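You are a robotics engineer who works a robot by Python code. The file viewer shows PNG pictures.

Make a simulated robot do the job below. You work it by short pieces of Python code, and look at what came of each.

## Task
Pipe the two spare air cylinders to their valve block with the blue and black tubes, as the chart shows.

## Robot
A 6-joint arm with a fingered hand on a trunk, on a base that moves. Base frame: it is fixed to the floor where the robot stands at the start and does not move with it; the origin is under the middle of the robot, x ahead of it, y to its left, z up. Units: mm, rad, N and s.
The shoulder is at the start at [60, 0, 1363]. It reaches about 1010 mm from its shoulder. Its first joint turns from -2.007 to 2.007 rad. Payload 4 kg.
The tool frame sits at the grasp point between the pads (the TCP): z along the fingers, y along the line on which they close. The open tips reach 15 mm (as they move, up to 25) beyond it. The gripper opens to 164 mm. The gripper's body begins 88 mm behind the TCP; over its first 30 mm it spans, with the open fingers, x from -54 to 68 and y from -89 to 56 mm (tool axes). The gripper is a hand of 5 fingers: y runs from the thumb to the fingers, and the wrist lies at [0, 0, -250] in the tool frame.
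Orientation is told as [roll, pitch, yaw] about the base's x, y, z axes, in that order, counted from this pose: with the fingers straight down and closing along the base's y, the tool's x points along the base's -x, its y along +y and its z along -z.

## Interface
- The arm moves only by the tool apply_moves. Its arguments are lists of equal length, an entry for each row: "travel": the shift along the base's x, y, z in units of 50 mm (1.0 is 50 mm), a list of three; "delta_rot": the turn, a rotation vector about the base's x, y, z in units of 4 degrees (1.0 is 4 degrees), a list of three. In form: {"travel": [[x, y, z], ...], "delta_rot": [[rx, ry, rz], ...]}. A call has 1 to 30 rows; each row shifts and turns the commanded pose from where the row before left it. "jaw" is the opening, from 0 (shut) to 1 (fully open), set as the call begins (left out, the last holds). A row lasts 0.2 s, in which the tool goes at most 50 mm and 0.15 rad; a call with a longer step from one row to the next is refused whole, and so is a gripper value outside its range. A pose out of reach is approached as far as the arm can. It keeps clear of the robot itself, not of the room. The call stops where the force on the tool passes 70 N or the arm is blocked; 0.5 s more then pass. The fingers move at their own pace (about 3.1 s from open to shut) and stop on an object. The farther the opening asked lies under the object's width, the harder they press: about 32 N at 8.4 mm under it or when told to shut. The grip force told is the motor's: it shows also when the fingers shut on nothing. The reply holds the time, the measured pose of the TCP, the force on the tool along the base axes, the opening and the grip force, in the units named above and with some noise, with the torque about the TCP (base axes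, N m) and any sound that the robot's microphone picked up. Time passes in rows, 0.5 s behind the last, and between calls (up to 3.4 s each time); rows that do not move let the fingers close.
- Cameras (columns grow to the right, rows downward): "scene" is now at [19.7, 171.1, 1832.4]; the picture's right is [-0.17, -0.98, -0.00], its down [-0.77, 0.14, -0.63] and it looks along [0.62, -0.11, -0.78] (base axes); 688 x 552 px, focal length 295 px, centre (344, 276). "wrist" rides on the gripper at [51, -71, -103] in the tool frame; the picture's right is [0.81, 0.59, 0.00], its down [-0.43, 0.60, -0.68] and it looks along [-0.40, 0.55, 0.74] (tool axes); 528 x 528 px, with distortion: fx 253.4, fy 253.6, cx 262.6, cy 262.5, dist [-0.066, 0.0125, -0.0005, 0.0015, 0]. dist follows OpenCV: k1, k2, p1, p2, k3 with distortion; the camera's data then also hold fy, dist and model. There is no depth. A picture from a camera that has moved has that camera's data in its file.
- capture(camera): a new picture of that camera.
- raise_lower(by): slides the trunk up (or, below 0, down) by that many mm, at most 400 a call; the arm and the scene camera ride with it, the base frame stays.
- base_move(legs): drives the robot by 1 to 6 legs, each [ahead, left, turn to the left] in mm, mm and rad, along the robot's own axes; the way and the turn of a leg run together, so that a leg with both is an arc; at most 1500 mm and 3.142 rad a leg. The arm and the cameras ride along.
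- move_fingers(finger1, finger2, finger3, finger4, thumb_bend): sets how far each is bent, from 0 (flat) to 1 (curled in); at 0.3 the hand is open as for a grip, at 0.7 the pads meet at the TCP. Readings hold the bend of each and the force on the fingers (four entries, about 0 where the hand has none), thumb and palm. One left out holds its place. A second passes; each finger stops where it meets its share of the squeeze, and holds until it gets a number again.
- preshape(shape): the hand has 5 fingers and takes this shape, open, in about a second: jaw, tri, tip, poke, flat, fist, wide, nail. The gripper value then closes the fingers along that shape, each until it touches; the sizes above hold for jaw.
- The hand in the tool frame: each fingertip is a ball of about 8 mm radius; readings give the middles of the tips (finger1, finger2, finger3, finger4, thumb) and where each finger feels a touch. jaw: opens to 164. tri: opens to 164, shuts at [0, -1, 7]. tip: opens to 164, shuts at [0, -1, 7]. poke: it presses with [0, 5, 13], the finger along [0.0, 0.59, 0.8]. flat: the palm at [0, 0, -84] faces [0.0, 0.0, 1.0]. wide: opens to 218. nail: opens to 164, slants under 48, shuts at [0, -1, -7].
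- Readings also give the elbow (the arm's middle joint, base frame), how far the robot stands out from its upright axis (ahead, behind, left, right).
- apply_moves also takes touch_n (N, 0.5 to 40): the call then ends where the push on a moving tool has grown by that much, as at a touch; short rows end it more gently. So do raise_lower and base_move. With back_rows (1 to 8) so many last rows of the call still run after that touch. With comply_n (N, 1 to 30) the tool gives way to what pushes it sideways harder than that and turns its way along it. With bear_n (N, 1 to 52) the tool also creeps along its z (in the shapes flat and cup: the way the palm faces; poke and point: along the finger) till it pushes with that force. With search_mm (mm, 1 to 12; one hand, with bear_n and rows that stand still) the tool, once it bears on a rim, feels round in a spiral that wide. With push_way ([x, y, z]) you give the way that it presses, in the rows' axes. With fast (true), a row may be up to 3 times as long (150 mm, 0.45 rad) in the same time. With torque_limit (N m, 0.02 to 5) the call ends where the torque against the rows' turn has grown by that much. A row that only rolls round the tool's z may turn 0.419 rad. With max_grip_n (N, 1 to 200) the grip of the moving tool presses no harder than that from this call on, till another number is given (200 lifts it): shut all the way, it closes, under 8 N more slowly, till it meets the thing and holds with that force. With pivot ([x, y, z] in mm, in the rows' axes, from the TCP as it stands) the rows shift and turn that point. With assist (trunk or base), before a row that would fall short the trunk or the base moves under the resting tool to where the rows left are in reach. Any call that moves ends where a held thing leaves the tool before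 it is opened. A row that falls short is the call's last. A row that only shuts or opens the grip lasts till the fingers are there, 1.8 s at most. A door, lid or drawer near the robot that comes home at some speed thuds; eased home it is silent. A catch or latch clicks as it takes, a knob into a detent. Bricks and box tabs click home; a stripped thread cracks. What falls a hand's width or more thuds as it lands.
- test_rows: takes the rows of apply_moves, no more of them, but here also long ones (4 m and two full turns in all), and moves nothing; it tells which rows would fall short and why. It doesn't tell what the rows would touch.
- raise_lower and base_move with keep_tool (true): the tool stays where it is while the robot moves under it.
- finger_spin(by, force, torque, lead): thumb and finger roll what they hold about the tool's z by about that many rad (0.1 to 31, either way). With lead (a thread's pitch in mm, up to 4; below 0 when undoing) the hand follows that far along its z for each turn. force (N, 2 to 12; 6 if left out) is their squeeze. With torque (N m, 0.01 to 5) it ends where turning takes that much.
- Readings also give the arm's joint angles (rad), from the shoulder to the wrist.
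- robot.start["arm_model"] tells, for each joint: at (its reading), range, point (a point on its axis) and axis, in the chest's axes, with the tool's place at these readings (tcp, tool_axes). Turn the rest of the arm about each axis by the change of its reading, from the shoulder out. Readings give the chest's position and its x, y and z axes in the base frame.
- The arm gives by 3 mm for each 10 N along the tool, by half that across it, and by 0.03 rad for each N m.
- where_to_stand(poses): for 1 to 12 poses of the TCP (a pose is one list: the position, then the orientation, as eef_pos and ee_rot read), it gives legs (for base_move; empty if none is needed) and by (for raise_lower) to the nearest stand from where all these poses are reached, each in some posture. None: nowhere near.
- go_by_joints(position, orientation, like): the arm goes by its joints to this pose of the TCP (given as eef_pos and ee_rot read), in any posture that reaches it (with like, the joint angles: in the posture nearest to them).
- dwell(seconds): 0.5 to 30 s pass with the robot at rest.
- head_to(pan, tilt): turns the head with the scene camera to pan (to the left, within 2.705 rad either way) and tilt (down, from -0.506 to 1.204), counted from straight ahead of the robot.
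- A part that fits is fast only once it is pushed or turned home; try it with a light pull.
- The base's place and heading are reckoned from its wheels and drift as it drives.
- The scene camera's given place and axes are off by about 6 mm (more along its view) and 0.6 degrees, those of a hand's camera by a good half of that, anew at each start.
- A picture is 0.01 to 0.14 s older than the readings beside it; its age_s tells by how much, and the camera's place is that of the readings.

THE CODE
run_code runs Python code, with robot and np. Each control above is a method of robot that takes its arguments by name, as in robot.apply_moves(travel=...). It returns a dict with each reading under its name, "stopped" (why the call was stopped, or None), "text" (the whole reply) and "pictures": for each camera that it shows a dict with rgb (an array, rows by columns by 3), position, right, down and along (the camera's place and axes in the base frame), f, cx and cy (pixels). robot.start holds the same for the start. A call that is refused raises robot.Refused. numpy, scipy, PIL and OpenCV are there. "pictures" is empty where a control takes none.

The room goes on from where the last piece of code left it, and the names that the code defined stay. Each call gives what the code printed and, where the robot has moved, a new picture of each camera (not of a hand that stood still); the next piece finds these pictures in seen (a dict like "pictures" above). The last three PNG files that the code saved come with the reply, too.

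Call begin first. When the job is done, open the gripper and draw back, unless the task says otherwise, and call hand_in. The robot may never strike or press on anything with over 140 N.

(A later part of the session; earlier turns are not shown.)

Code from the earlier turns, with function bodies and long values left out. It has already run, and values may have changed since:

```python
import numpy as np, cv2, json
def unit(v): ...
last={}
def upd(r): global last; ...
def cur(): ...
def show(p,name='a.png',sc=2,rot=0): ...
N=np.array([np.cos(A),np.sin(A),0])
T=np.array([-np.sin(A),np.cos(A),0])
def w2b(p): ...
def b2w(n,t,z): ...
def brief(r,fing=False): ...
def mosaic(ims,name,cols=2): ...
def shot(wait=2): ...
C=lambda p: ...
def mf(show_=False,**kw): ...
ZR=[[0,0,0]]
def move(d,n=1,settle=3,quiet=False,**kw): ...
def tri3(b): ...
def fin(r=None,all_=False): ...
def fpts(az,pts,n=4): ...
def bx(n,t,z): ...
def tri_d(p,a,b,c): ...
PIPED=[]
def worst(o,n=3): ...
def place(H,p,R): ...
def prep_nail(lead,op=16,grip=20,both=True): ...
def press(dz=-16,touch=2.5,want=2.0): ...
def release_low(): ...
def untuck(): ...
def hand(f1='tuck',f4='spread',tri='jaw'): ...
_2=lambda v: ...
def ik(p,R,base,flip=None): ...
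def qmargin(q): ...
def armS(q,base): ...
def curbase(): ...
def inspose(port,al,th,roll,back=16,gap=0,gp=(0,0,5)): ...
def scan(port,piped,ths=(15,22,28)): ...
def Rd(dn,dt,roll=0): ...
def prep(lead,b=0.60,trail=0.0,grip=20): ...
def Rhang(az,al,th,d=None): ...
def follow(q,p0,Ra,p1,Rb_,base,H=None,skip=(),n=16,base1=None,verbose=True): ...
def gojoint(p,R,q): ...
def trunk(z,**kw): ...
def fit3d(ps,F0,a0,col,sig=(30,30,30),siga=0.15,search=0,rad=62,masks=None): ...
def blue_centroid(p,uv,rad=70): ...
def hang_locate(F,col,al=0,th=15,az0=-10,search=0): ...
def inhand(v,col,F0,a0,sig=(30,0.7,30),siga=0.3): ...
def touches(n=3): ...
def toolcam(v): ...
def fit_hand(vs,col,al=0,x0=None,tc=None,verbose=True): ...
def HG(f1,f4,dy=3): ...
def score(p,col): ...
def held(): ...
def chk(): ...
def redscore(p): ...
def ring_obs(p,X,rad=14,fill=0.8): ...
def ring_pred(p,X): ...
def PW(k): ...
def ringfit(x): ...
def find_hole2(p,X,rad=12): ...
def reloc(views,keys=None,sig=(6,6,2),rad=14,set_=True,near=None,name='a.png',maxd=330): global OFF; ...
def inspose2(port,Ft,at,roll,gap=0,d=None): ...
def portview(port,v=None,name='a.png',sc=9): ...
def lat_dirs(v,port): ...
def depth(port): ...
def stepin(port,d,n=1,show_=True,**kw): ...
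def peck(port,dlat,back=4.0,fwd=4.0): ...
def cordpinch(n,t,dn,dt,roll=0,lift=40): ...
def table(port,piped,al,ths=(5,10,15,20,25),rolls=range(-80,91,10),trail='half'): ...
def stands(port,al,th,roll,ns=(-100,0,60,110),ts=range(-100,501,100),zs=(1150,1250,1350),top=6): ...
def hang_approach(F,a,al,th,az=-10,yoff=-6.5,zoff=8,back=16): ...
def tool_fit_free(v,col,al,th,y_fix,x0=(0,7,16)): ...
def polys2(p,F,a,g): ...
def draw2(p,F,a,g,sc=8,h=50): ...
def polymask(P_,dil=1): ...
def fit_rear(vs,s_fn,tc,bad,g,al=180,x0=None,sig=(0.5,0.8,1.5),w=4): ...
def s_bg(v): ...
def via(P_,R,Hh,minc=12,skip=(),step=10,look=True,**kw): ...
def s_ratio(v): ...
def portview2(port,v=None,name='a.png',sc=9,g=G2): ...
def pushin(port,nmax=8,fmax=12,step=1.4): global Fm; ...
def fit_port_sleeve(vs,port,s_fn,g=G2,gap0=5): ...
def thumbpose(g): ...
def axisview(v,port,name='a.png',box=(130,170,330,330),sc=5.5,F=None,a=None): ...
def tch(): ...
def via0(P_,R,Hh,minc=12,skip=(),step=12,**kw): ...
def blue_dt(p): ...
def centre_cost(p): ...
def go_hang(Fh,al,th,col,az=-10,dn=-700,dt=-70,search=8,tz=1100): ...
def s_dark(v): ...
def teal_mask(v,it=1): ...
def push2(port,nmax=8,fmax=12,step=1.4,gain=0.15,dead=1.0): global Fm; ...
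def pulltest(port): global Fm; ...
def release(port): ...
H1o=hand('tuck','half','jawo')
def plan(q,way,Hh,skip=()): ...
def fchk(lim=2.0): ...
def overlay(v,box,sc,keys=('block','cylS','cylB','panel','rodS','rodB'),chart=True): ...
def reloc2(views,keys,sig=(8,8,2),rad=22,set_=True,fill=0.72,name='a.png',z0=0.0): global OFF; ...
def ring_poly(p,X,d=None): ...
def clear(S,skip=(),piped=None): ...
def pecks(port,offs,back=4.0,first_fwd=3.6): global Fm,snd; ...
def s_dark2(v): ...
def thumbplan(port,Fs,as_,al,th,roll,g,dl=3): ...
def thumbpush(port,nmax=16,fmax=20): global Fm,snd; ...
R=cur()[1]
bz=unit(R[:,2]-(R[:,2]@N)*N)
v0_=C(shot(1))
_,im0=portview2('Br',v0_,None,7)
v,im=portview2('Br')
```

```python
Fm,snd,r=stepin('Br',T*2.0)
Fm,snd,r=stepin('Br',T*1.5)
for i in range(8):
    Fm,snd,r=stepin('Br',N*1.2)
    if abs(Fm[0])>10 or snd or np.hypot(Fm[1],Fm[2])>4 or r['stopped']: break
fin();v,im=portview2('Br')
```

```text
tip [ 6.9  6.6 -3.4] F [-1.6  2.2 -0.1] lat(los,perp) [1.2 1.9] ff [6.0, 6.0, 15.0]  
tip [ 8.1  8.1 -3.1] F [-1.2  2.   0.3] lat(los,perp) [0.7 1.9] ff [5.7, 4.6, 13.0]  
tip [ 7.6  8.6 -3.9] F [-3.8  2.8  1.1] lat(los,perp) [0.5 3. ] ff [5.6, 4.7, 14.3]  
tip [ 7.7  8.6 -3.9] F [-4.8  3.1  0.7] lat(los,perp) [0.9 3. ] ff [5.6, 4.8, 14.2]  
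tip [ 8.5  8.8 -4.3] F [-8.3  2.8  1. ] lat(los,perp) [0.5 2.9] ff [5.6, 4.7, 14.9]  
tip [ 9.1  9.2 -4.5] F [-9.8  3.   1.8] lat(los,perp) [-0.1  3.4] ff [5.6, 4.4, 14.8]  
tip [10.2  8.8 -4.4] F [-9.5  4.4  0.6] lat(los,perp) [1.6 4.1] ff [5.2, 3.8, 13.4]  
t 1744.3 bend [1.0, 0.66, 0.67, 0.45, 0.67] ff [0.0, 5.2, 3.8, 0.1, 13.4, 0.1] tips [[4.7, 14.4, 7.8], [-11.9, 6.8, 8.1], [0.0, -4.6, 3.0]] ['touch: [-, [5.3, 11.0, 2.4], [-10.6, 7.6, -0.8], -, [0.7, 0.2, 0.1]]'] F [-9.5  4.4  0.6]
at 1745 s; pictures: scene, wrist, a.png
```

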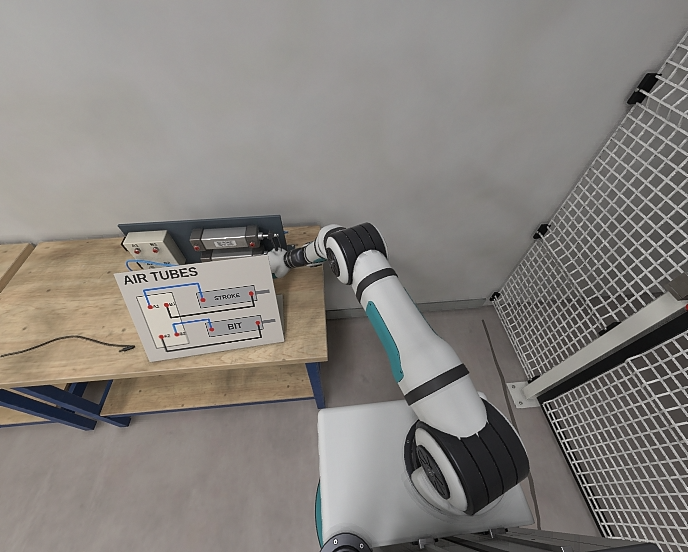

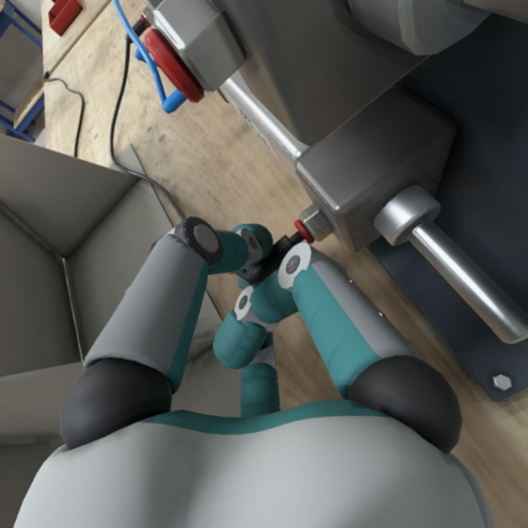

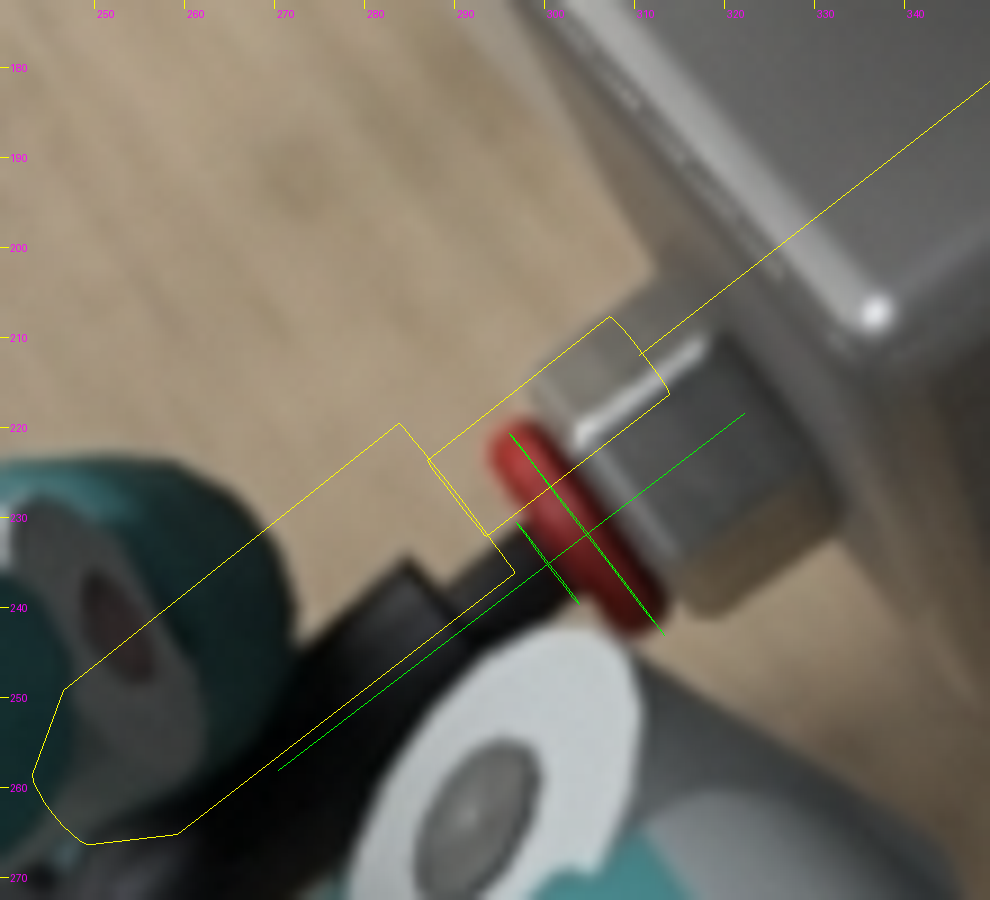

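```python
move(-N*2.5,1,quiet=True)
mf(finger2=0.6,finger3=0.6,thumb_bend=0.6);mf(finger2=0.6,finger3=0.6,thumb_bend=0.6);fin()
p,R=cur()
move(-R[:,2]*34-N*3,6,touch_n=3)
pt,Rt=thumbplan('Br',PW('Br')-N*7,N,0,10,-61,7)
via0(pt-Rt[:,2]*28,Rt,H1o,minc=8,skip=('Br',),step=6,ang=0.05,touch_n=4)
va=C(shot(2))
mf(thumb_bend=0.68);mf(thumb_bend=0.68);fin()
via0(pt,Rt,H1o,minc=8,skip=('Br',),step=5,touch_n=3)
vc=C(shot(2));axisview(vc,'Br',box=(190,130,370,290),sc=6)
```

```text
t 1747.9 bend [1.0, 0.6, 0.6, 0.45, 0.6] ff [0.0, 0.0, 0.0, 0.0, 0.0, 0.1] tips [[15.9, 23.1, 5.4], [-17.3, 22.5, 6.6], [-0.5, -28.1, 6.1]] [] F [-0.3  0.  -0.2] 
pos(b) [ 700.  -551.2  943.9] F(b) [ 0.3  0.1 -0.2] T [-0.03  0.02  0.02] stop None q [-0.3   1.2   0.    1.31 -1.4  -0.84 -2.56]
  q [-0.28  1.21  0.    1.33 -1.49 -0.9  -2.53] margin 0.45 jump 0.01 [('gusR', 20.8), ('cylB', 26.3), ('nutB', 37.6)]
t 1754.6 bend [1.0, 0.6, 0.6, 0.45, 0.68] ff [0.1, 0.0, 0.1, 0.0, 0.1, 0.1] tips [[17.1, 22.9, 5.9], [-17.3, 22.5, 6.6], [0.0, -12.0, 7.1]] [] F [-0.1 -0.1 -0.1] 
  q [-0.32  1.26  0.    1.25 -1.48 -0.88 -2.51] margin 0.48 jump 0.01 [('gusR', 11.2), ('table', 36.8), ('cb2', 38.0)]
at 1758 s; pictures: scene, wrist, a.png
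```

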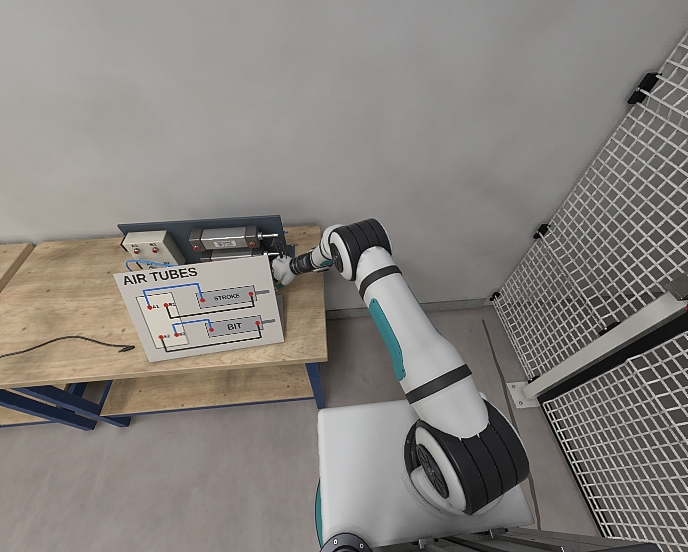

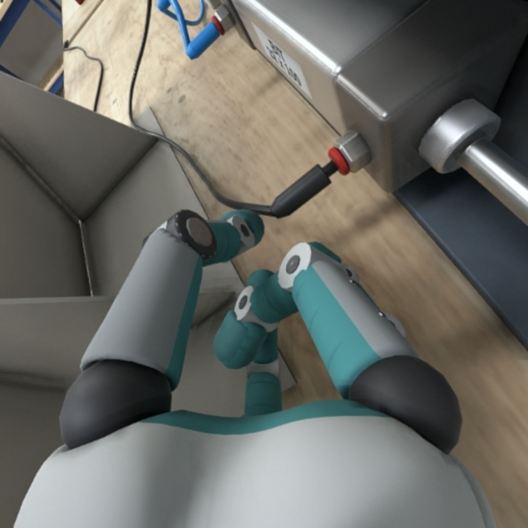

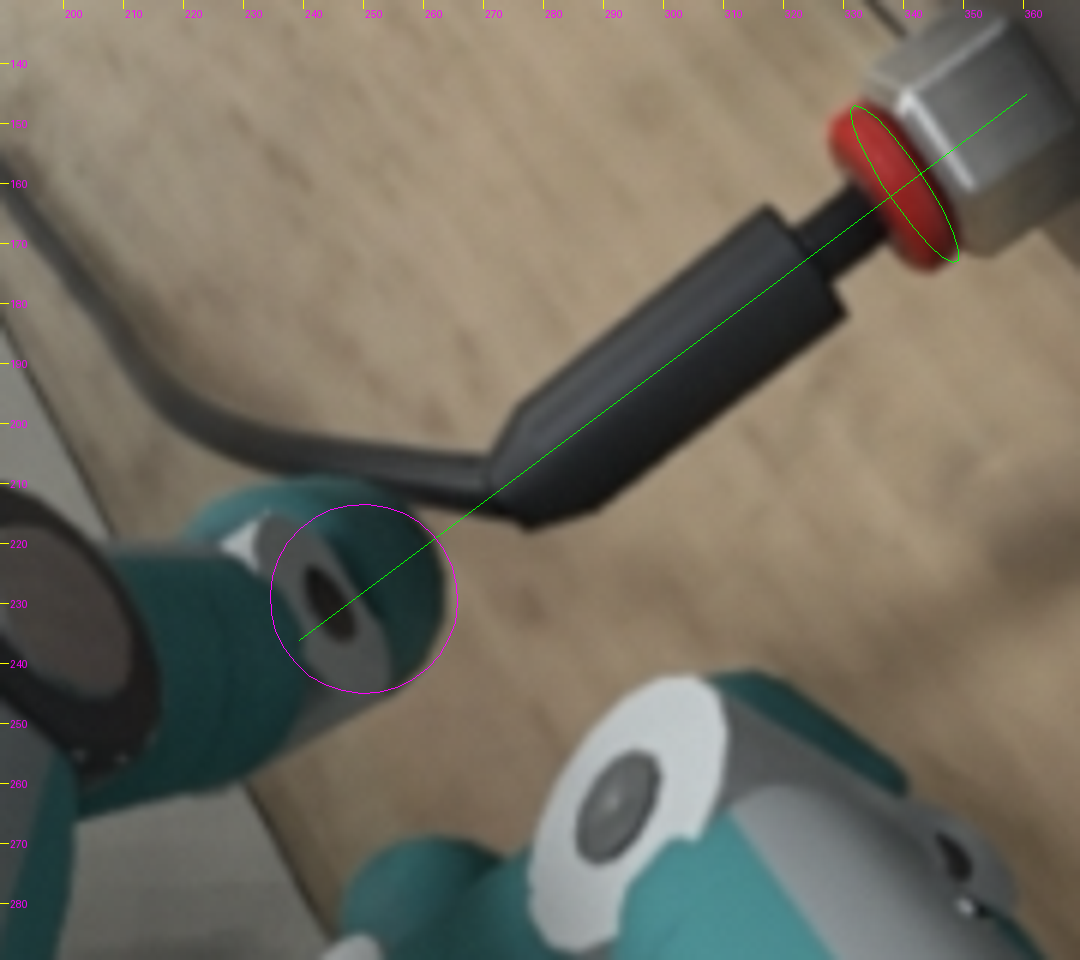

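```python
los,perp=lat_dirs(vc,'Br')
def thumbpush(port,nmax=18,fmax=20,gain=0.25):
    global Fm,snd
    R=cur()[1];seen_=False;d=np.zeros(3);stepn=1.6
    for i in range(nmax):
        r=upd(robot.apply_moves(travel=[list((N*stepn+d)/50)]+ZR*4,delta_rot=ZR*5))
        Fm=w2b(r.get('mean force',r['contact_force']));snd=[l for l in r['text'].split('\n') if l.startswith('heard')];t_=tch()
        cd=w2b(R@(np.array(t_[4])-last['fingertips'][4])).round(1) if t_ and t_[4] else None
        print('F',Fm.round(1),'thumb',last['fingertips'][4],'contact',cd,snd or '')
        if Fm[0]<-2: seen_=True;stepn=1.2
        if abs(Fm[0])>fmax or snd or (seen_ and abs(Fm[0])<0.8): break
        lat=np.hypot(Fm[1],Fm[2])
        if lat>4.5 or (lat>2 and lat>0.7*abs(Fm[0])): print('side load');break
move(perp*0.8+los*1.5,quiet=True)
thumbpush('Br')
vc=C(shot(2));axisview(vc,'Br',box=(190,130,370,290),sc=6)
```

```text
F [ 0.2  0.  -0.1] thumb [0.0, -12.0, 7.1] contact None 
F [ 0.2  0.1 -0.1] thumb [0.0, -12.0, 7.1] contact None 
F [-0.1 -0.   0.1] thumb [0.0, -12.0, 7.1] contact None 
F [-0.7 -0.2 -0.2] thumb [0.0, -12.0, 7.1] contact None 
F [-0.6 -0.1 -0.2] thumb [0.0, -12.0, 7.1] contact None 
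F [-1.6  0.6 -0. ] thumb [0.0, -12.0, 7.1] contact None 
F [-3.3  0.4  0.2] thumb [0.0, -12.0, 7.1] contact [ 7.  -0.4  0.8] 
F [-4.8  0.6  0.4] thumb [-0.8, -10.5, 7.3] contact [ 6.2 -0.6  1.1] 
F [-5.2  1.1  1.2] thumb [0.3, -13.5, 4.6] contact [5.6 1.4 0.5] 
F [-7.1  0.5  0.7] thumb [-0.6, -12.2, 6.1] contact [ 6.4 -0.9  0.4] 
F [-7.1  1.4  1.2] thumb [0.4, -9.5, 7.0] contact [ 5.1  0.1 -0. ] 
F [-8.8  0.9  1.2] thumb [-0.2, -14.7, 4.9] contact [6.  0.5 0.4] 
F [-10.    0.8   0.8] thumb [0.2, -9.7, 4.4] contact [6.3 0.6 0.3] 
F [-10.3   0.9   1.2] thumb [0.3, -10.1, 6.8] contact [ 4.6  0.8 -0.2] 
F [-10.6   0.9   0.7] thumb [0.0, -14.9, 5.4] contact [ 5.3 -0.9  0.7] ['heard: snap']
at 1782 s; pictures: scene, wrist, a.png
```

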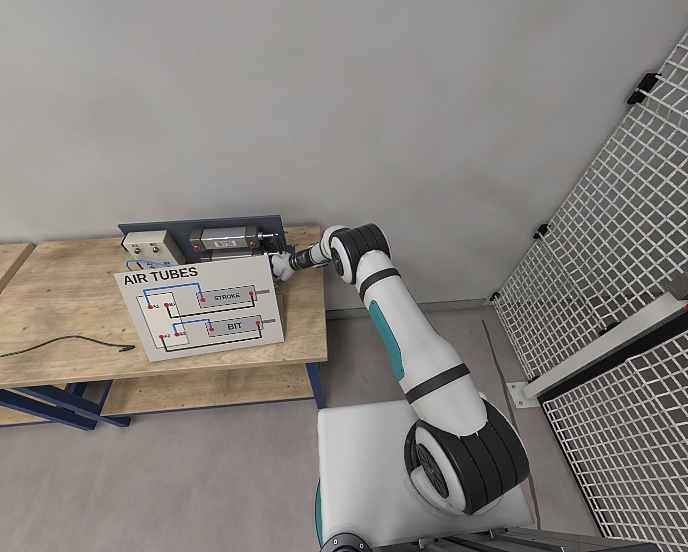

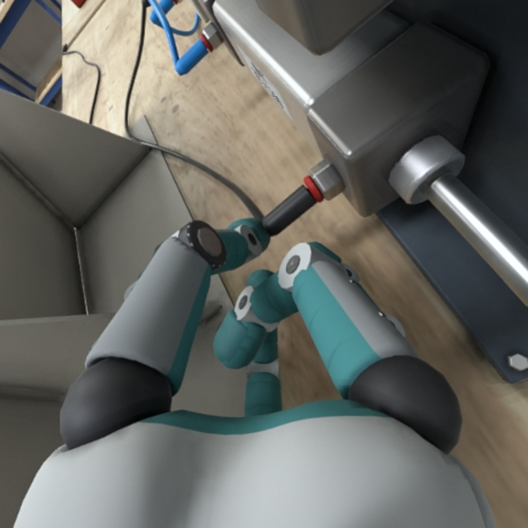

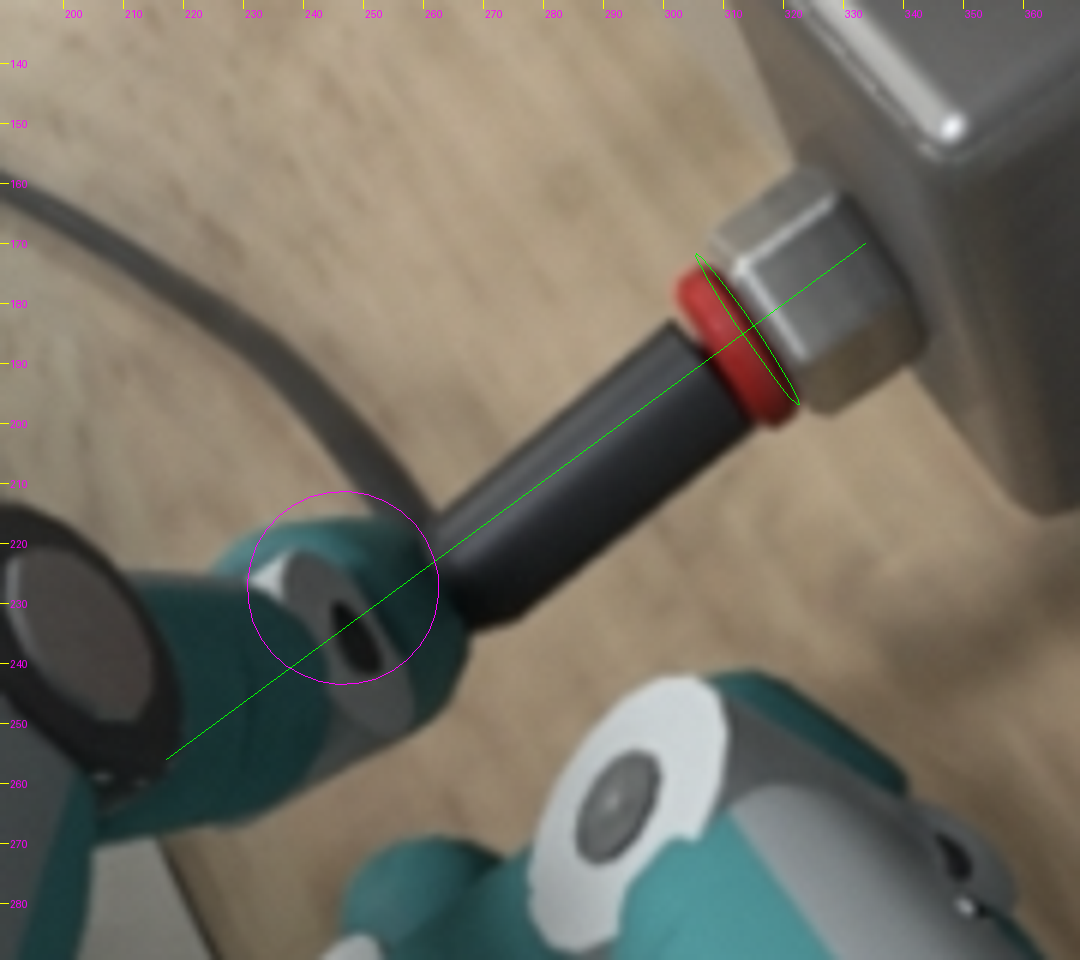

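```python
move(-N*8,3,quiet=True);PIPED.append('Br')
vc=C(shot(3));axisview(vc,'Br',box=(190,130,370,290),sc=6)
mf(thumb_bend=0.6);fin()
```

```text
t 1785.2 bend [1.0, 0.6, 0.6, 0.45, 0.6] ff [0.1, 0.0, 0.1, 0.0, 0.0, 0.1] tips [[17.1, 22.9, 5.9], [-17.3, 22.5, 6.6], [-0.1, -28.7, 6.4]] [] F [ 0.1 -0.  -0.1]
at 1785 s; pictures: scene, wrist, a.png
```

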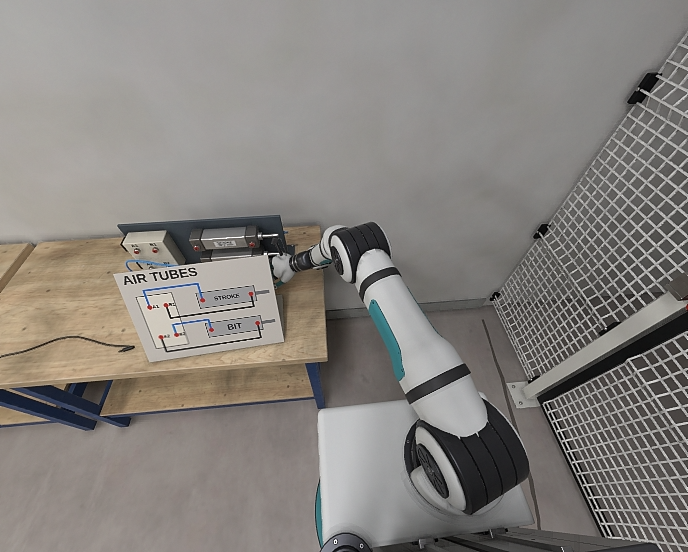

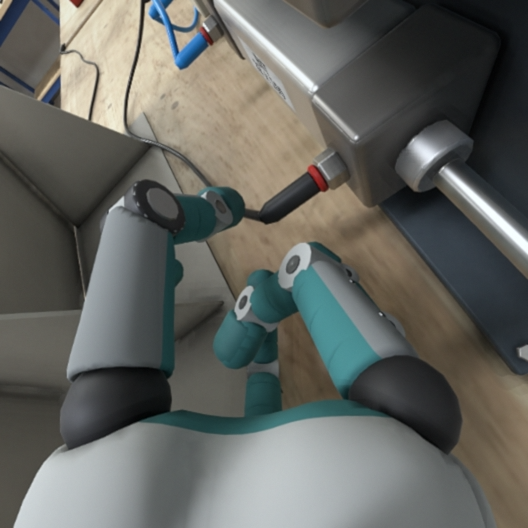

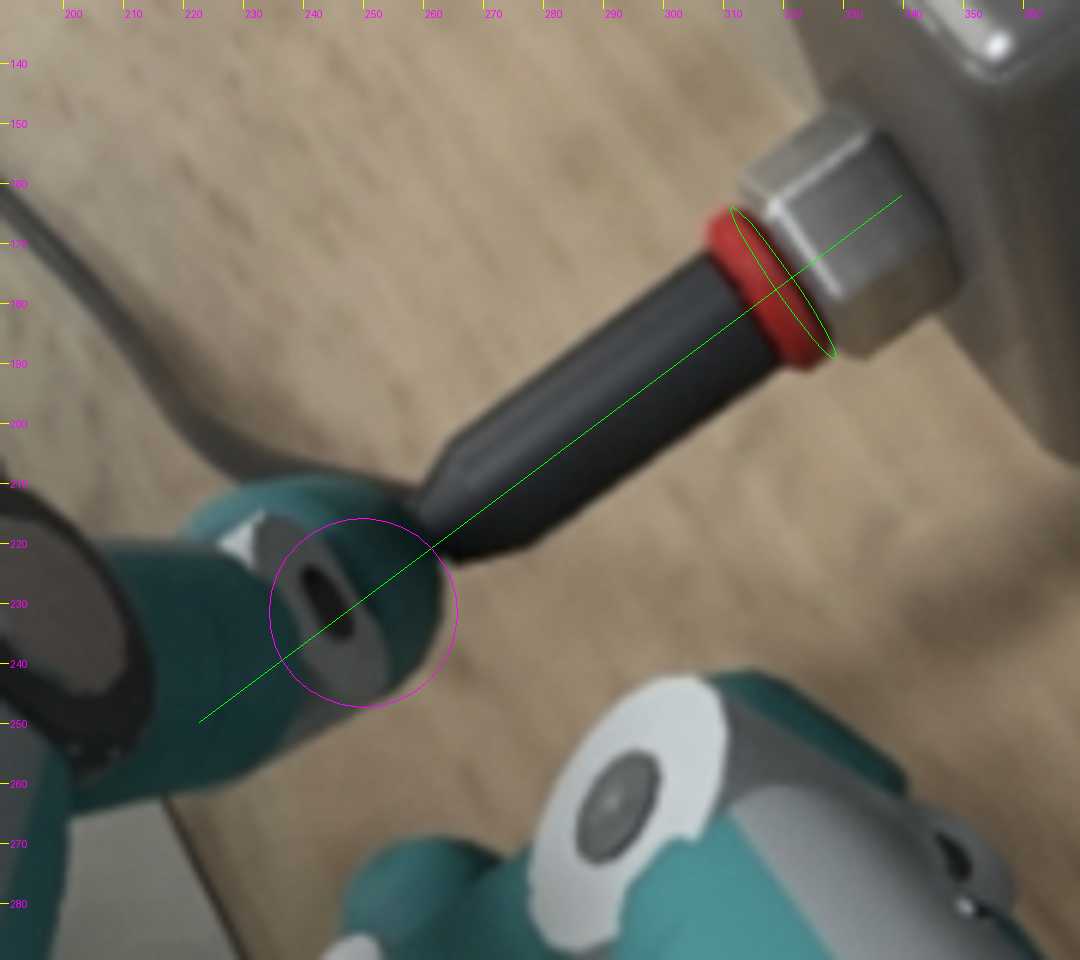

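```python
import inspect
names=[k for k,v in globals().items() if inspect.isfunction(v) and v.__module__==__name__]
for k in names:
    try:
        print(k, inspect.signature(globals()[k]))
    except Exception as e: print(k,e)
print(cur())
```

```text
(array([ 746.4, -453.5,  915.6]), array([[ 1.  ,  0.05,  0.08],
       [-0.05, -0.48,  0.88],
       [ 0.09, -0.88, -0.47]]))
at 1785 s; pictures: none, as the robot has not moved
```

```python
import types
fs={k:v for k,v in list(globals().items()) if isinstance(v,types.FunctionType)}
miss=[]
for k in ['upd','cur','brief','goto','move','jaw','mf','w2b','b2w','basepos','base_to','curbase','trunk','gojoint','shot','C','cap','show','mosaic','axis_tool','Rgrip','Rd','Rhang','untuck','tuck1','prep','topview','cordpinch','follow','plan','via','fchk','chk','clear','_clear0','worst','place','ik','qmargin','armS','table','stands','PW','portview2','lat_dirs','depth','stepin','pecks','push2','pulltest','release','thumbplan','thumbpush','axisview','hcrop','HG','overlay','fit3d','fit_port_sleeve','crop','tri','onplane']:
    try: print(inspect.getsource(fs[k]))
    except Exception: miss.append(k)
print(miss)
```

```text
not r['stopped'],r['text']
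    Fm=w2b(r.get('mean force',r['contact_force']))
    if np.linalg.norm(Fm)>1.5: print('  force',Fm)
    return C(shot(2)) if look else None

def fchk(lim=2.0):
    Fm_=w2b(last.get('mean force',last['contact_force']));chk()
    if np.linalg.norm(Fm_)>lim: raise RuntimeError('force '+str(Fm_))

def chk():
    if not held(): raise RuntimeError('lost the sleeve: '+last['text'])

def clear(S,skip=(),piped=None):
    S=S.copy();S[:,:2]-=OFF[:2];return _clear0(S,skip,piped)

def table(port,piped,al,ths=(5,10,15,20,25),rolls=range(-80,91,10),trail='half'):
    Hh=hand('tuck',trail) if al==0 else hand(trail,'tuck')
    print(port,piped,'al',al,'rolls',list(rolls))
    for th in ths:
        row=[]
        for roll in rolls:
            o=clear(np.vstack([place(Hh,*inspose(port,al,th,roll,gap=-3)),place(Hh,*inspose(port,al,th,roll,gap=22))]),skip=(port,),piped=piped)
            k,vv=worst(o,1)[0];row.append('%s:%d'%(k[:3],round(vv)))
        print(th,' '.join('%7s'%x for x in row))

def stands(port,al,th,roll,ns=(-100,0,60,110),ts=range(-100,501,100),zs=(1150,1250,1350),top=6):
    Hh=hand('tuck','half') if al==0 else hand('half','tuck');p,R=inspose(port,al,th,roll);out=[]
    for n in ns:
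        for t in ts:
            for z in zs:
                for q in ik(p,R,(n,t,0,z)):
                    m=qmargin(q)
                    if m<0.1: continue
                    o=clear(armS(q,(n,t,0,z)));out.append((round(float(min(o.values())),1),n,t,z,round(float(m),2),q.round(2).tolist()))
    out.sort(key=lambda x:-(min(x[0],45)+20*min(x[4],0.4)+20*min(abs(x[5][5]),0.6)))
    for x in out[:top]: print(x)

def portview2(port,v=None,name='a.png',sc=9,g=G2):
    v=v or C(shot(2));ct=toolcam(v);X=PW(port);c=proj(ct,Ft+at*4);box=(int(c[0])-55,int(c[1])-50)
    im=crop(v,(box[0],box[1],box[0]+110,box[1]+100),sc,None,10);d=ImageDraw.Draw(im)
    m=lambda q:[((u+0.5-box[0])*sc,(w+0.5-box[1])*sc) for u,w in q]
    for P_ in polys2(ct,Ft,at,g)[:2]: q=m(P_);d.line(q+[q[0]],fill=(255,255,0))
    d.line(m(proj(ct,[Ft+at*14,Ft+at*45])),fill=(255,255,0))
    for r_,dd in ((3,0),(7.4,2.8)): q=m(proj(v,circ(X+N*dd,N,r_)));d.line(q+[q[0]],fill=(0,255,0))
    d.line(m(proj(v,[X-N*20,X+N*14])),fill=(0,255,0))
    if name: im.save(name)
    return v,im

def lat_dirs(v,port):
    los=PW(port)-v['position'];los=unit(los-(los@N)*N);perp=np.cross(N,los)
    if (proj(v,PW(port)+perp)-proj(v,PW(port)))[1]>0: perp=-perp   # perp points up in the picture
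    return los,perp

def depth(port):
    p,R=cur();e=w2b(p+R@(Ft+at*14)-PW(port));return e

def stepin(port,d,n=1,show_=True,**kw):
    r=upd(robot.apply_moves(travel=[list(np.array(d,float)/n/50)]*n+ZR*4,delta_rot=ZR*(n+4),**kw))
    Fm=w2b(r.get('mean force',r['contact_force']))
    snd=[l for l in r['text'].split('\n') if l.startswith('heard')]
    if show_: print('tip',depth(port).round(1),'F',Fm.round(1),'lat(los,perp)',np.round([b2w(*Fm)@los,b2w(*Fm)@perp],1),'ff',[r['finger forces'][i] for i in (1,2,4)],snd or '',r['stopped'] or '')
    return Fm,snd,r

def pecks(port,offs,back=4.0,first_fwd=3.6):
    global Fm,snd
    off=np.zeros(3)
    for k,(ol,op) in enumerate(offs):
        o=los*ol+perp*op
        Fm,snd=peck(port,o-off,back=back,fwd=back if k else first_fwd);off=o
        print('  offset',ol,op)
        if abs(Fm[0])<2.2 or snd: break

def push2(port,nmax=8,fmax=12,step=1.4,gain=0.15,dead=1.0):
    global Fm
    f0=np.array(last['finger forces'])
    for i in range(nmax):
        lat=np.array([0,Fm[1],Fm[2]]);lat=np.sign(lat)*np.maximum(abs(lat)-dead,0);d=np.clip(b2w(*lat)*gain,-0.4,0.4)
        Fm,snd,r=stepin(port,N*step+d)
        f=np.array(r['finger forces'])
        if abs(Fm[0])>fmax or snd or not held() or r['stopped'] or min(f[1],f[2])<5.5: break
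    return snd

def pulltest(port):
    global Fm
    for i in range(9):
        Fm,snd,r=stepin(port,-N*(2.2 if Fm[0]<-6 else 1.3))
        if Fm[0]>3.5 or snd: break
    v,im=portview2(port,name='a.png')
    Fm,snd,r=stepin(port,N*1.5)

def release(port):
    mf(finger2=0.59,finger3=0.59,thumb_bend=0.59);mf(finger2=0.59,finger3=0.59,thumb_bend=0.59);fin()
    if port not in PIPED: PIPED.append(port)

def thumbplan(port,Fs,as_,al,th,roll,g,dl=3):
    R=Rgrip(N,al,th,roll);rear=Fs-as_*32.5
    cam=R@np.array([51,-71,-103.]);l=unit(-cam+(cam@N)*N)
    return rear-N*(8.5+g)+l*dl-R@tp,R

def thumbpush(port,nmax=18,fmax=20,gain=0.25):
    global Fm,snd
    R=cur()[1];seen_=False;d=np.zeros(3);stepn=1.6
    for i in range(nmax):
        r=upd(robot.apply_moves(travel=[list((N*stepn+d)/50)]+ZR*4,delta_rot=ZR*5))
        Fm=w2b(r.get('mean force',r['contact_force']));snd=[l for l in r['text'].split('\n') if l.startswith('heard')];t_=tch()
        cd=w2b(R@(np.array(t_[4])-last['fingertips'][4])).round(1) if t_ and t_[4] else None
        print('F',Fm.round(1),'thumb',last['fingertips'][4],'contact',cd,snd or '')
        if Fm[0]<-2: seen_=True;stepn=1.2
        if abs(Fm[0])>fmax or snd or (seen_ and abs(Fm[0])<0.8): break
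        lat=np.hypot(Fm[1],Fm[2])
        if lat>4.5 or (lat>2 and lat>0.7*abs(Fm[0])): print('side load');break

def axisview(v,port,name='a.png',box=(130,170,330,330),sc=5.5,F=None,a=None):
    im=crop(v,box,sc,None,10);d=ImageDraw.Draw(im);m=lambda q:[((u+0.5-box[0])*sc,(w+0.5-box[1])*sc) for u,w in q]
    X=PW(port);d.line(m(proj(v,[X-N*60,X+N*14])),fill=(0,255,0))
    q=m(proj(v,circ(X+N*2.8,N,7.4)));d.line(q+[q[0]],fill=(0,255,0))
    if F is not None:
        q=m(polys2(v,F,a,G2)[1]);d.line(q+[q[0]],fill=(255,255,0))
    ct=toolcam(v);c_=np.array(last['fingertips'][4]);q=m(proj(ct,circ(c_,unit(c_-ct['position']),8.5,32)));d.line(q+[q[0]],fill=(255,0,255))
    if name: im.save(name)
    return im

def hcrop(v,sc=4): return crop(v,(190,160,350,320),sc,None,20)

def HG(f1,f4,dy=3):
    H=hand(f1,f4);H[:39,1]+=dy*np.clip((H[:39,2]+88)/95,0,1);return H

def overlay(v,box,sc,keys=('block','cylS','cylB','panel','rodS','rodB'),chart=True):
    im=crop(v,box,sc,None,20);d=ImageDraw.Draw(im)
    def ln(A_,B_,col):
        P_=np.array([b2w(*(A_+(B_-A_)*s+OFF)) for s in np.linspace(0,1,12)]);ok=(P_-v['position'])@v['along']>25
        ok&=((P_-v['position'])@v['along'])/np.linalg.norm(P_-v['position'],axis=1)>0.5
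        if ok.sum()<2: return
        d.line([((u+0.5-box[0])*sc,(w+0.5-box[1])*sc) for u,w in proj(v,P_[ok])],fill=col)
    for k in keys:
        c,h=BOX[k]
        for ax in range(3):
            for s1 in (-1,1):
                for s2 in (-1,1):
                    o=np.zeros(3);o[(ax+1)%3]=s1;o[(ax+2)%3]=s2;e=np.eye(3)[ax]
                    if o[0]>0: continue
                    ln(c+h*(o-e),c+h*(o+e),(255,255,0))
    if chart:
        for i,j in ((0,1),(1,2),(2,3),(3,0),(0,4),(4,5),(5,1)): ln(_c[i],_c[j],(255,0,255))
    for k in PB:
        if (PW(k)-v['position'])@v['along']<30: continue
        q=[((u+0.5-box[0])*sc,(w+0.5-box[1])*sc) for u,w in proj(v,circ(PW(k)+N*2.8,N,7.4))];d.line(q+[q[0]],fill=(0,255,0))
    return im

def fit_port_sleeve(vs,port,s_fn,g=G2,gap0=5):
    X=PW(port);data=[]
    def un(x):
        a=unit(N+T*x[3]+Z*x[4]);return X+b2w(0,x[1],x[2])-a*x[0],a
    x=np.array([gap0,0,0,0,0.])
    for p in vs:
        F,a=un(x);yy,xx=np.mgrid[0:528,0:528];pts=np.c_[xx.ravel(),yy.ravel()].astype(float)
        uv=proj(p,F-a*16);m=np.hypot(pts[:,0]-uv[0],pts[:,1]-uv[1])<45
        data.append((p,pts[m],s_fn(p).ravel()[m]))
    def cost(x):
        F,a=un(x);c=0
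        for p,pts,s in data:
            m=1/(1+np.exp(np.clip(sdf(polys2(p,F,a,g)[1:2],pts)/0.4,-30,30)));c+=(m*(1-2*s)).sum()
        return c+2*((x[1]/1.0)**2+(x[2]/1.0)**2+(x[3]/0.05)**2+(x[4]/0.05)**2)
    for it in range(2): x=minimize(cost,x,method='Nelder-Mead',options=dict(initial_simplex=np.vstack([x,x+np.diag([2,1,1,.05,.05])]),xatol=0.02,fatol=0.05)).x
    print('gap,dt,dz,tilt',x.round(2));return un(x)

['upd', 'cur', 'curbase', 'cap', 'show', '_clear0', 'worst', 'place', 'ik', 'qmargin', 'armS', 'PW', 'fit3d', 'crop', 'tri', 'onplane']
at 1785 s; pictures: none, as the robot has not moved
```

```python
p,R=cur();print(w2b(p),curbase(),last['bend'])
via0(p-R[:,2]*30,R,H1o,skip=('Br',),minc=5,step=6)
print(w2b(cur()[0]))
q=np.array(last['joint angles']);b=curbase()
way=[(cur()[0],R,b)]+[(b2w(*x),R,b) for x in [(700,-570,940),(708,-575,1080),(700,-570,1170),(690,-540,1230)]]
plan(q,way,H1o,skip=('Br',))
v=C(shot(2));show(v,'a.png',2)
```

```text
[ 690.5  -534.77  915.6 ] (np.float64(-11.672540141633116), np.float64(-942.6960495338049), 0.0, np.float64(1271.6)) [1.0, 0.6, 0.6, 0.45, 0.6]
  q [-0.27  1.23  0.    1.28 -1.51 -0.9  -2.51] margin 0.49 jump 0.01 [('gusR', 21.4), ('rodS', 27.5), ('cylB', 32.6)]
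[ 685.1  -561.13  930.2 ]
[ 700. -570.  940.] (np.float64(-11.683816108698744), np.float64(-942.7954117628798), 0.0, np.float64(1271.6)) tether 434  q [-0.25  1.23  0.    1.24 -1.55 -0.91 -2.46] margin 0.49 jump 0.0 [('rodS', 29.8), ('gusR', 30.9), ('cylB', 36.3)]
[ 708. -575. 1080.] (np.float64(-11.683816108698744), np.float64(-942.7954117628798), 0.0, np.float64(1271.6)) tether 465  q [-0.24  0.95  0.    1.36 -1.68 -0.92 -2.26] margin 0.49 jump 0.02 [('Sr', 26.3), ('rodS', 29.8), ('cylS', 34.4)]
[ 700. -570. 1170.] (np.float64(-11.683816108698744), np.float64(-942.7954117628798), 0.0, np.float64(1271.6)) tether 498  q [-0.25  0.78  0.    1.41 -1.76 -0.93 -2.11] margin 0.48 jump 0.01 [('chart2', 34.4), ('chart1', 34.4), ('cylS', 36.6)]
[ 690. -540. 1230.] (np.float64(-11.683816108698744), np.float64(-942.7954117628798), 0.0, np.float64(1271.6)) tether 506  q [-0.3   0.7   0.    1.4  -1.82 -0.91 -1.98] margin 0.48 jump 0.01 [('chart1', 69.0), ('chart2', 69.0), ('cylS', 102.8)]
at 1788 s; pictures: scene, wrist, a.png
```

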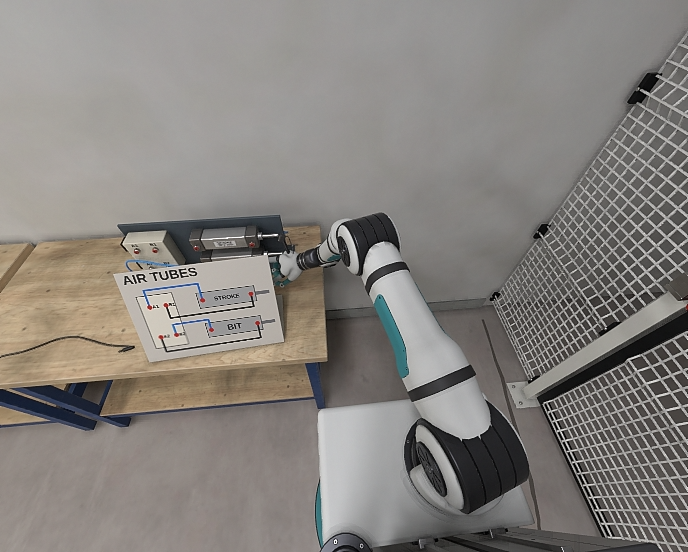

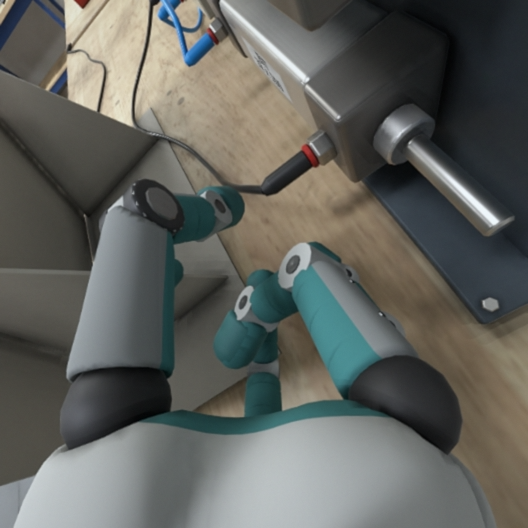

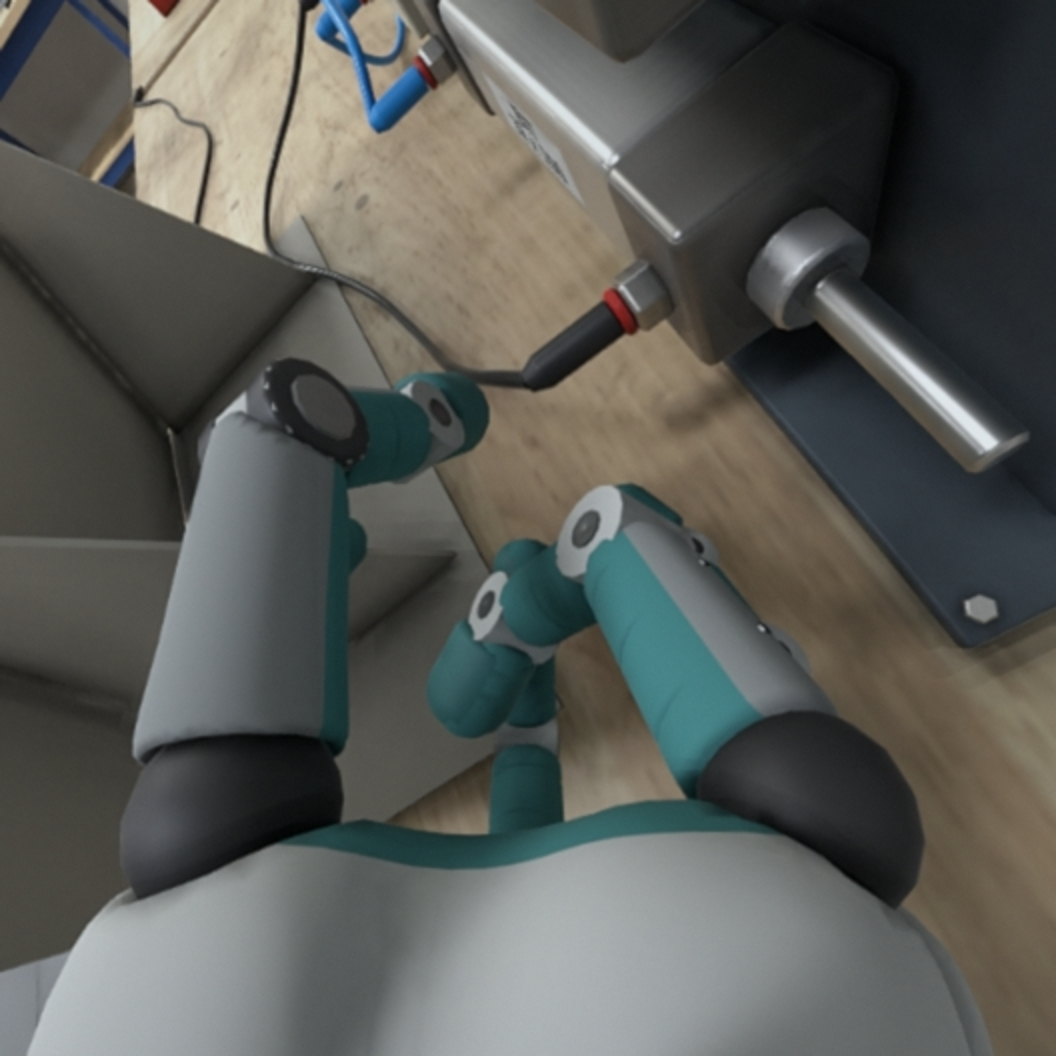

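```python
for x in [(700,-572,940),(708,-578,1080),(700,-572,1170),(690,-545,1235)]:
    via0(b2w(*x),R,H1o,skip=('Br',),minc=15,step=15)
v=C(shot(2));show(v,'a.png',2);brief(last)
```

```text
q [-0.25  1.23  0.    1.24 -1.56 -0.91 -2.46] margin 0.49 jump 0.0 [('rodS', 30.4), ('gusR', 30.9), ('cylB', 37.7)]
  q [-0.24  0.95  0.    1.37 -1.68 -0.93 -2.27] margin 0.49 jump 0.02 [('Sr', 27.7), ('rodS', 29.9), ('cylS', 34.9)]
  q [-0.25  0.78  0.    1.41 -1.77 -0.93 -2.12] margin 0.48 jump 0.01 [('chart1', 34.4), ('chart2', 34.4), ('cylS', 40.5)]
  q [-0.3   0.69  0.    1.4  -1.83 -0.92 -1.97] margin 0.48 jump 0.01 [('chart1', 69.4), ('chart2', 69.4), ('cylS', 103.8)]
pos(b) [ 688.9 -544.1 1234.5] F(b) [-0.3 -0.  -0. ] T [ 0.01 -0.   -0.01] stop None q [-0.3   0.68  0.    1.41 -1.83 -0.92 -1.97]
at 1799 s; pictures: scene, wrist, a.png
```

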